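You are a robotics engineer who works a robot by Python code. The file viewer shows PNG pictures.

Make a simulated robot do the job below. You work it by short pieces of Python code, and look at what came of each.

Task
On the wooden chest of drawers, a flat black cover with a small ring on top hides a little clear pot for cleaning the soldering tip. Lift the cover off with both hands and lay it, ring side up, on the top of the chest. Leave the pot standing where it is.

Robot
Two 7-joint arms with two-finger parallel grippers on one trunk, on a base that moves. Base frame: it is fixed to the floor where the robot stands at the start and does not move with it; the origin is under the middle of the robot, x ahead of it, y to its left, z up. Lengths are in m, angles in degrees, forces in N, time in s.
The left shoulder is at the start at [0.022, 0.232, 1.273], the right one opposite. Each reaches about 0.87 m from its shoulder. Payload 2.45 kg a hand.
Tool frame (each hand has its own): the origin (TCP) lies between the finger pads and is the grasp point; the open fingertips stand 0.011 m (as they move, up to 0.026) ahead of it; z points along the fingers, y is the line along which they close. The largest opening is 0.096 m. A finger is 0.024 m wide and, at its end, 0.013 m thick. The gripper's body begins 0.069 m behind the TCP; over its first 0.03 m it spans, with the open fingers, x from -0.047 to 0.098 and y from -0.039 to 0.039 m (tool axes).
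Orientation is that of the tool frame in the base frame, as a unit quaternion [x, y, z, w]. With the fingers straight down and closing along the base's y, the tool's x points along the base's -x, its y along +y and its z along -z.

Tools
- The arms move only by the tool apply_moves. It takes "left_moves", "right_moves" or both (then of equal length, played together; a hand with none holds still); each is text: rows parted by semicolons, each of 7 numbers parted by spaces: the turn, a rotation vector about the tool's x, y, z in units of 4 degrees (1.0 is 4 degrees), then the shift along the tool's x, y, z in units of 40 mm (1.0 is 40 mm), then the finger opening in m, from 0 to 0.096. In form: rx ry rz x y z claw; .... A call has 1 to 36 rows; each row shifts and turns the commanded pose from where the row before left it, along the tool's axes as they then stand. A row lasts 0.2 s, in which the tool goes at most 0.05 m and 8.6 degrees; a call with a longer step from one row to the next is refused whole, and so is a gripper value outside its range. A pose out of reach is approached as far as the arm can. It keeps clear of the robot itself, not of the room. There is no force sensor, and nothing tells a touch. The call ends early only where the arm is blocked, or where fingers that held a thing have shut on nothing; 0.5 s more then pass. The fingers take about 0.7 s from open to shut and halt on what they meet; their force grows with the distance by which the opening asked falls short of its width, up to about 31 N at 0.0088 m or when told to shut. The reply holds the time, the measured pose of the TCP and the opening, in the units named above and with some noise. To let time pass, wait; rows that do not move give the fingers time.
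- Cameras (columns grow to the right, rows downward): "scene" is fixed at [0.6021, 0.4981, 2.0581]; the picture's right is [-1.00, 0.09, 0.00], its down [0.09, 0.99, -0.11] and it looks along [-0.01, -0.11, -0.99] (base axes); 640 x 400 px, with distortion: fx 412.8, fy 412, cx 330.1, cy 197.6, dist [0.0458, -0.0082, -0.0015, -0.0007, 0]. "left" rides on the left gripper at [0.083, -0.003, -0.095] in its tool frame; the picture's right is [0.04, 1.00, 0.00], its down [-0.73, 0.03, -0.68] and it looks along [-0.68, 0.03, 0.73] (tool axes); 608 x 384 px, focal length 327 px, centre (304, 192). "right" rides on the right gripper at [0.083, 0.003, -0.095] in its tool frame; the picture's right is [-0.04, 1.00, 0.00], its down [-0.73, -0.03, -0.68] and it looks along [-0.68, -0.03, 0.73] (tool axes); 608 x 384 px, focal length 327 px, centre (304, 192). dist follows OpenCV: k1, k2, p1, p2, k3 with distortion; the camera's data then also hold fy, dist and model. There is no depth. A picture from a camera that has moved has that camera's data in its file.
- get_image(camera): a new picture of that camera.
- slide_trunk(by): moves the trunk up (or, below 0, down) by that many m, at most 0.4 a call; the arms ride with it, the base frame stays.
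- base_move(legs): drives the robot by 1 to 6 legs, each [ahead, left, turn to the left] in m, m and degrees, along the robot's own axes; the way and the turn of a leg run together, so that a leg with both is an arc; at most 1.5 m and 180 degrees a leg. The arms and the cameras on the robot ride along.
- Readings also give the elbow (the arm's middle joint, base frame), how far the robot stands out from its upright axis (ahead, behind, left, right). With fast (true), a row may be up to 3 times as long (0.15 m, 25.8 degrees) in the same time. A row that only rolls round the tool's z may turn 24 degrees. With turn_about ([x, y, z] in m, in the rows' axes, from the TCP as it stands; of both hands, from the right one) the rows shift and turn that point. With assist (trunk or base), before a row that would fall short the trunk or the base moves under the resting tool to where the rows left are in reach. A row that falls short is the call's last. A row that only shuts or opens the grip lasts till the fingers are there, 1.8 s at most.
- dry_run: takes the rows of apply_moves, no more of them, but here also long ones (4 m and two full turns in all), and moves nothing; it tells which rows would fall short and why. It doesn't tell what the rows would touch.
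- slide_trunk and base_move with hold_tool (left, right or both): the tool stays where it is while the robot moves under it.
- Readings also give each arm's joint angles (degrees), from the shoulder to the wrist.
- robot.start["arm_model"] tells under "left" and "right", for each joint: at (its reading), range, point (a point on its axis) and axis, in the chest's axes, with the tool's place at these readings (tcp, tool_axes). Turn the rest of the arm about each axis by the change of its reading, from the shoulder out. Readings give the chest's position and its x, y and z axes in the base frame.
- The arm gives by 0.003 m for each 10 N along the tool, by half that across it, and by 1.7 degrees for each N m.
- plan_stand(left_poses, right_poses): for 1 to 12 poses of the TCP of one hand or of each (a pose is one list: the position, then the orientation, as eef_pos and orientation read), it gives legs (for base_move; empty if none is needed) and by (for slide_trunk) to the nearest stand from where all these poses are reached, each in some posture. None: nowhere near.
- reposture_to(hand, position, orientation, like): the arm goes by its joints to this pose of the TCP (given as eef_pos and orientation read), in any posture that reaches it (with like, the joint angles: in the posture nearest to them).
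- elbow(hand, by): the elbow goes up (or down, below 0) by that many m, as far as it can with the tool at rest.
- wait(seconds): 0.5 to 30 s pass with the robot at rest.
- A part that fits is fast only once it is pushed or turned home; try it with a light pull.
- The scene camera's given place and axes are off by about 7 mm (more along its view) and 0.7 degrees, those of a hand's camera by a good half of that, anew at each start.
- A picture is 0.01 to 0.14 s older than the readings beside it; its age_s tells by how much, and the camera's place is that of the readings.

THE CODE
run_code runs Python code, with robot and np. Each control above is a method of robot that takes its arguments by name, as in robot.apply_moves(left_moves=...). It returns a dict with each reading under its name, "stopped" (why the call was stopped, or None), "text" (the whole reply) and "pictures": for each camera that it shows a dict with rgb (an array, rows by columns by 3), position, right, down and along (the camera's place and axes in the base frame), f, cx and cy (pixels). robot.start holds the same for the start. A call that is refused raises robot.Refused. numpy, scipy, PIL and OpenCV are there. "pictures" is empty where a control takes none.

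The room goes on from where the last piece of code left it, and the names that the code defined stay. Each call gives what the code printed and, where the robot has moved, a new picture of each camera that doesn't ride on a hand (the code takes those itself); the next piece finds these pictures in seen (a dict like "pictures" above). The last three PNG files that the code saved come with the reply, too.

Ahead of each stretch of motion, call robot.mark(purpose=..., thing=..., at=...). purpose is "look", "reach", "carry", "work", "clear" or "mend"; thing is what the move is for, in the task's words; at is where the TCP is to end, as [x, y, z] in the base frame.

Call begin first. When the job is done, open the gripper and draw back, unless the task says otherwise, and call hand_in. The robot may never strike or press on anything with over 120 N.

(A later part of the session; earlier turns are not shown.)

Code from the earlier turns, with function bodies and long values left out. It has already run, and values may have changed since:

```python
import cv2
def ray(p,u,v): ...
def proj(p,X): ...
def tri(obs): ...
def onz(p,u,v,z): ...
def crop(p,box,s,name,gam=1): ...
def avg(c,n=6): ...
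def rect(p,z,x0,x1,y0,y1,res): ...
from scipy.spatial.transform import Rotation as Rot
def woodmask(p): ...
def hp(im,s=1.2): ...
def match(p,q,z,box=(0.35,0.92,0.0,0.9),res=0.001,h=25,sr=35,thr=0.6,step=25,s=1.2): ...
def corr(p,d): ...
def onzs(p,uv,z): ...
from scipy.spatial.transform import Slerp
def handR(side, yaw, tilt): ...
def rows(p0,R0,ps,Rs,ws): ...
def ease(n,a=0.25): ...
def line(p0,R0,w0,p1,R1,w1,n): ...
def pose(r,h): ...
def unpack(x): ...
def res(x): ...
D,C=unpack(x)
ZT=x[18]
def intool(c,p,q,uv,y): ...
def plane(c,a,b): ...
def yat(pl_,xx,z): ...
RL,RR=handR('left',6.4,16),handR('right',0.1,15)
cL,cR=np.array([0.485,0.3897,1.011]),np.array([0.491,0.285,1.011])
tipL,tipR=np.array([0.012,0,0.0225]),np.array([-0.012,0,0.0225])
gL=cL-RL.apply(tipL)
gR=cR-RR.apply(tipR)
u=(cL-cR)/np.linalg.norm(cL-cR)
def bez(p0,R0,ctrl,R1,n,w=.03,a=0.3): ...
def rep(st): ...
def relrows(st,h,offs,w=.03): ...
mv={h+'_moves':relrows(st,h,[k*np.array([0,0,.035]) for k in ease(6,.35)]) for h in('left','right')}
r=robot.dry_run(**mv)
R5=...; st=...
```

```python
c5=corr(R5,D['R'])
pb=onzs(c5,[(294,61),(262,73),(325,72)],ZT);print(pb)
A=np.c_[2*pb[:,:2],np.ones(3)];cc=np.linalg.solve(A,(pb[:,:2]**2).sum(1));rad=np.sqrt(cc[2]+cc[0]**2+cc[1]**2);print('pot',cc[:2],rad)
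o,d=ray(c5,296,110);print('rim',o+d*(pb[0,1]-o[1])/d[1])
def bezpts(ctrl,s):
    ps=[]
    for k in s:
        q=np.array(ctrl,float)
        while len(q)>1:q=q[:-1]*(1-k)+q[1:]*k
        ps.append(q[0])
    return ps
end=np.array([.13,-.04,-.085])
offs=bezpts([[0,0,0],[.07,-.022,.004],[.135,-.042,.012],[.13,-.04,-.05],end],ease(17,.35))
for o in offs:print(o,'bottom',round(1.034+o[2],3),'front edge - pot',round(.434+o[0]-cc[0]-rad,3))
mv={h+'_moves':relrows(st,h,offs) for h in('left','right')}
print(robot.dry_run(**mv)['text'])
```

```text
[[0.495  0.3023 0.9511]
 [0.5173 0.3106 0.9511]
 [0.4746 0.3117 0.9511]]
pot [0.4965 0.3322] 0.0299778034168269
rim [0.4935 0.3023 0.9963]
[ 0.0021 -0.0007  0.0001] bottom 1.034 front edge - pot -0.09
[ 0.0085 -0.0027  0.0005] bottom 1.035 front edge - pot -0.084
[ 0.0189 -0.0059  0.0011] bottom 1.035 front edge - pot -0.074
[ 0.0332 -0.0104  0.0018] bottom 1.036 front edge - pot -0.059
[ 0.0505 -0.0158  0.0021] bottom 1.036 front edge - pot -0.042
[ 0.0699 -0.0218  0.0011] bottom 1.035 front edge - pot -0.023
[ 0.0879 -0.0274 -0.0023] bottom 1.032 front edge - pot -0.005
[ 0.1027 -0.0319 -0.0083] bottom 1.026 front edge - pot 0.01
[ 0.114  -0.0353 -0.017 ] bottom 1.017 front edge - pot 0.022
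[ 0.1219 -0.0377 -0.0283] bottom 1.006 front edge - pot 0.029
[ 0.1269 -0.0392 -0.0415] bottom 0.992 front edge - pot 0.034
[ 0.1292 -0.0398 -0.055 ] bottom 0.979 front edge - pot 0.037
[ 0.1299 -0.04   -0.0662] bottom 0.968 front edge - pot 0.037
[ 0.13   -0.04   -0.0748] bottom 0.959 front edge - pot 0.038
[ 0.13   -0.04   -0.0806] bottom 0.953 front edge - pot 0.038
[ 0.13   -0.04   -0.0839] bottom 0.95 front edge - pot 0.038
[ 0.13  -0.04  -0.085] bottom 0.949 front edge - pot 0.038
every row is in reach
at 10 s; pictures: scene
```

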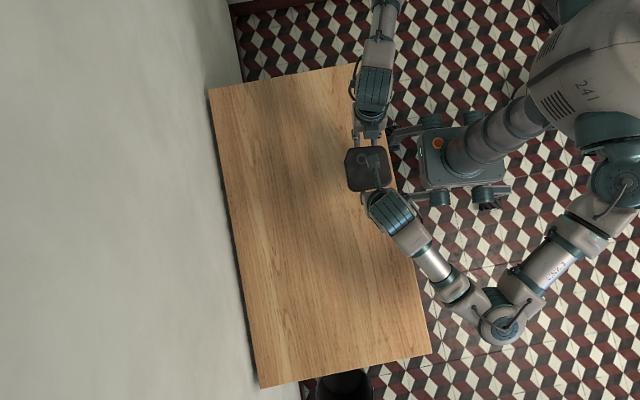

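```python
Q={'left':Rot.from_euler('x',.25,degrees=True)*RL,'right':Rot.from_euler('x',.25,degrees=True)*RR}
def cmdrows(h,offs,ws=None):return rows(np.zeros(3),Q[h],offs,[Q[h]]*len(offs),ws if ws is not None else [.03]*len(offs))
end=np.array([.13,-.04,-.0845])
offs=bezpts([[0,0,0],[.07,-.022,.004],[.135,-.042,.012],[.13,-.04,-.055],end],ease(18,.38))
mv={h+'_moves':cmdrows(h,offs) for h in Q}
robot.mark(purpose='carry',thing='flat black cover',at=[float(v) for v in pose(st,'right')[0]+end])
st=robot.apply_moves(**mv);rep(st)
S6,L6,R6=avg('scene',3),avg('left',3),avg('right',3)
crop(L6,(0,0,608,384),2,'l.png',0.7);crop(R6,(0,0,608,384),2,'r.png',0.7)
```

```text
None tips [0.6153 0.3516 0.9615] [0.6201 0.2453 0.9641] gap 0.1064 rot err [ 0.6175 -0.0954  0.2504] [-0.0462 -0.1819  0.0395] 0.0297 0.0299 [0.0263, 0.2118, 1.2711]
at 14 s; pictures: scene, l.png, r.png
```

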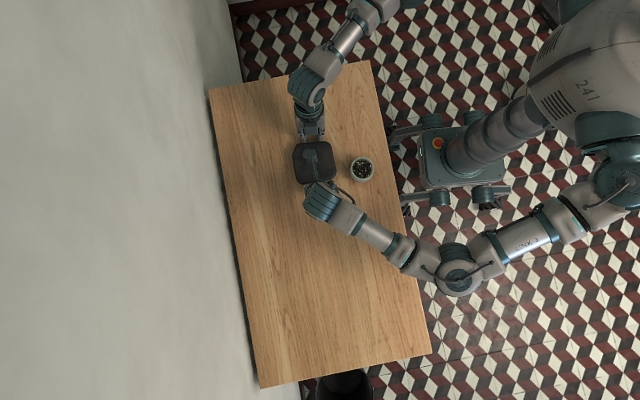

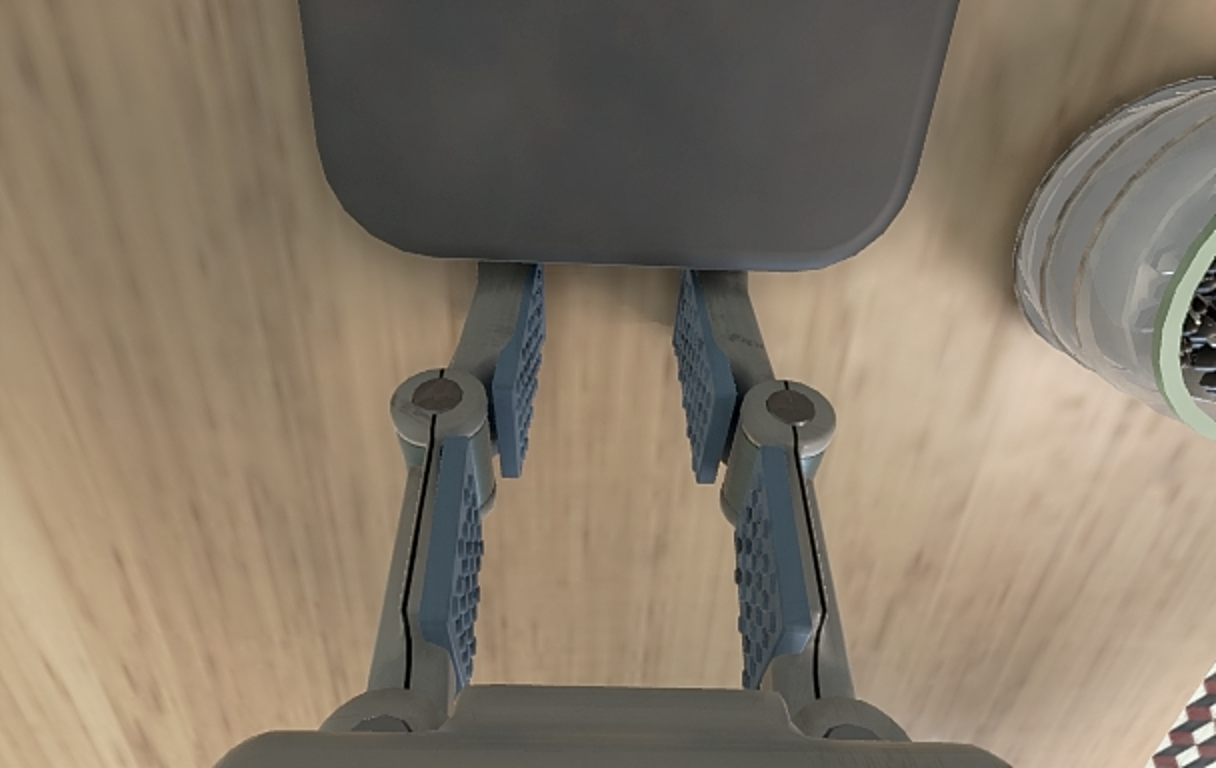

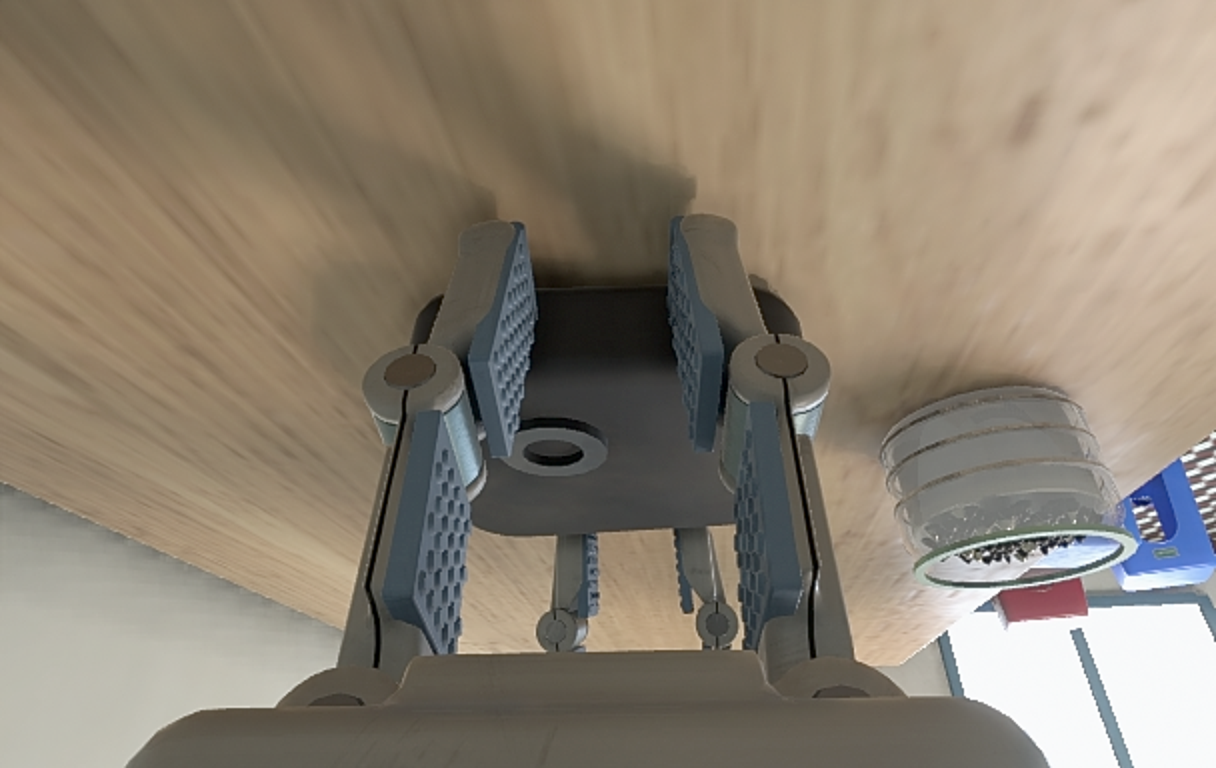

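```python
n=10;mv={}
for h,s in(('left',1),('right',-1)):
    offs=bezpts([[0,0,0],s*u*.04+[0,0,.002],s*u*.055+[0,0,.05],s*u*.075+[-.05,0,.15]],ease(n,.35))
    mv[h+'_moves']=cmdrows(h,offs,[.03,.03,.03,.03,.04,.06,.08,.096,.096,.096])
r=robot.dry_run(**mv);print(r['text'])
if 'every row' in r['text']:
    robot.mark(purpose='clear',thing='flat black cover',at=[float(v) for v in pose(st,'right')[0]+offs[-1]])
    st=robot.apply_moves(**mv);rep(st)
    S7,L7,R7=avg('scene',3),avg('left',3),avg('right',3)
    c7=corr(R7,D['R']);im=R7['rgb'].copy()
    th=np.linspace(0,2*np.pi,24)
    for q in proj(c7,np.c_[cc[0]+rad*np.cos(th),cc[1]+rad*np.sin(th),np.full(24,ZT)]):cv2.circle(im,tuple(int(round(v)) for v in q),1,(255,0,0),-1)
    crop(dict(rgb=im),(0,0,608,384),2,'r.png',0.7);crop(S7,(270,110,410,220),7,'s.png',0.7)
```

```text
every row is in reach
None tips [0.56   0.4231 1.1105] [0.5749 0.1725 1.1127] gap 0.251 rot err [-0.0251 -0.3033  0.1923] [ 0.2754 -0.5028 -0.0028] 0.0955 0.0959 [0.0259, 0.2122, 1.2715]
at 16 s; pictures: scene, r.png, s.png
```

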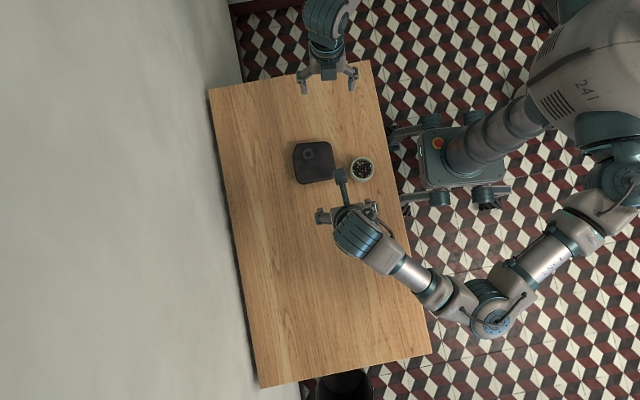

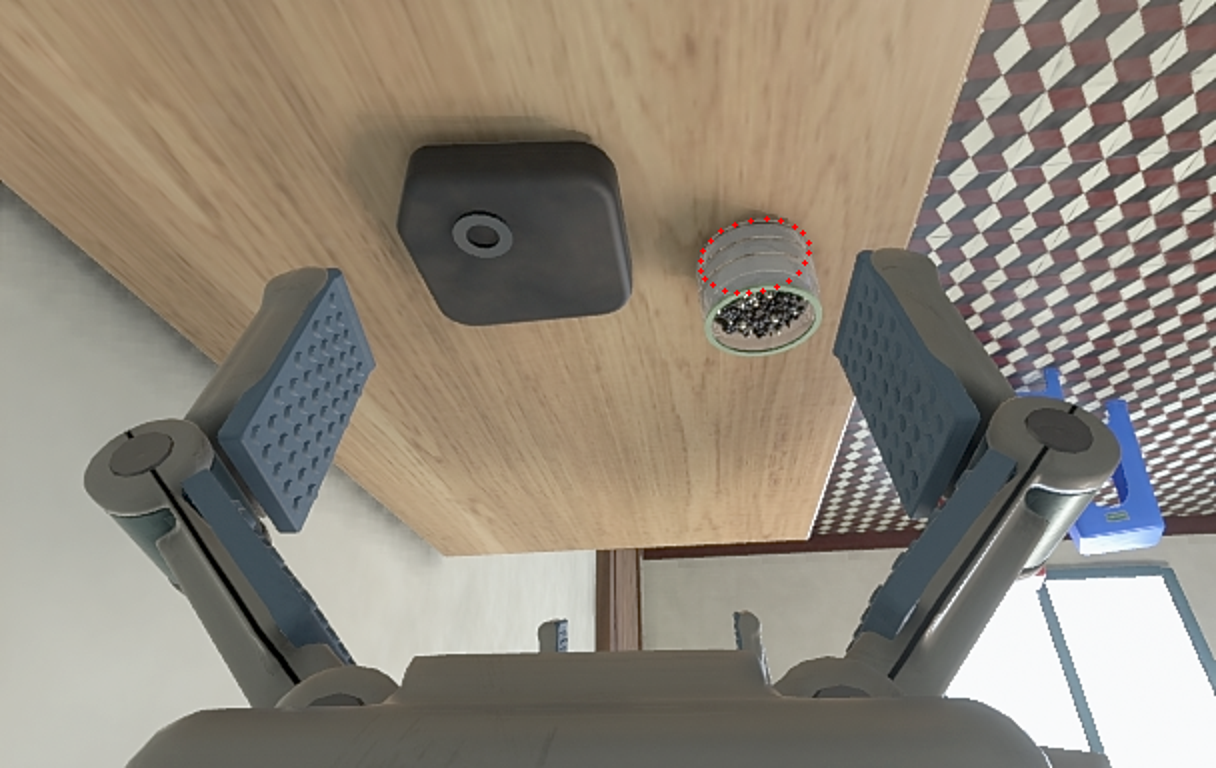

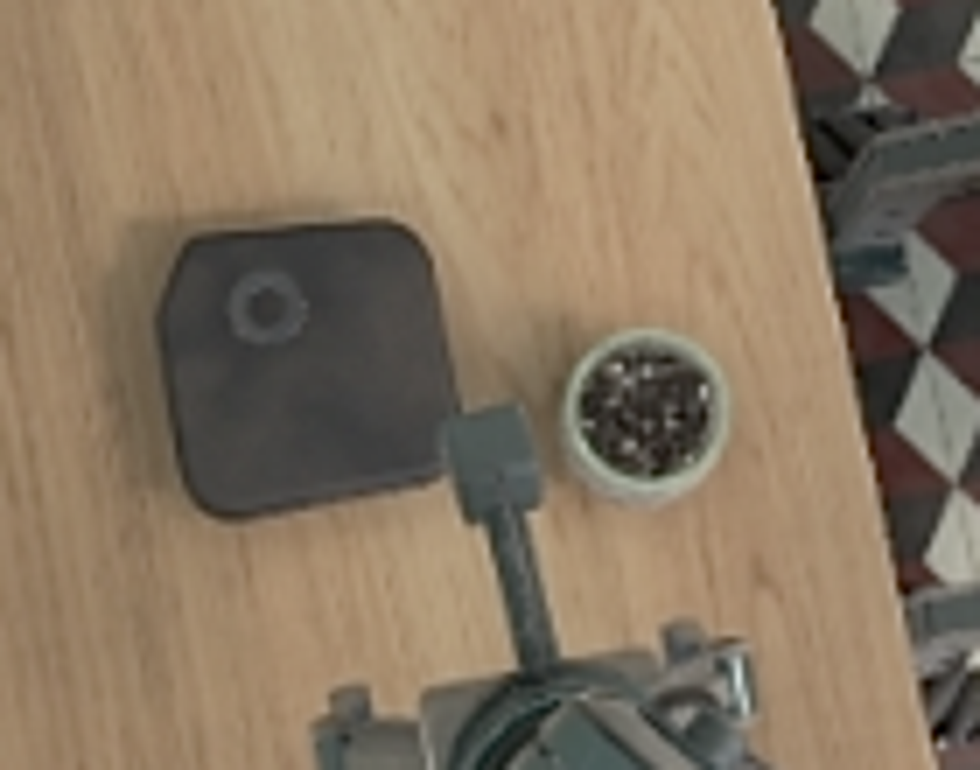

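Request:
hand_in()

```text
Handed in.
```

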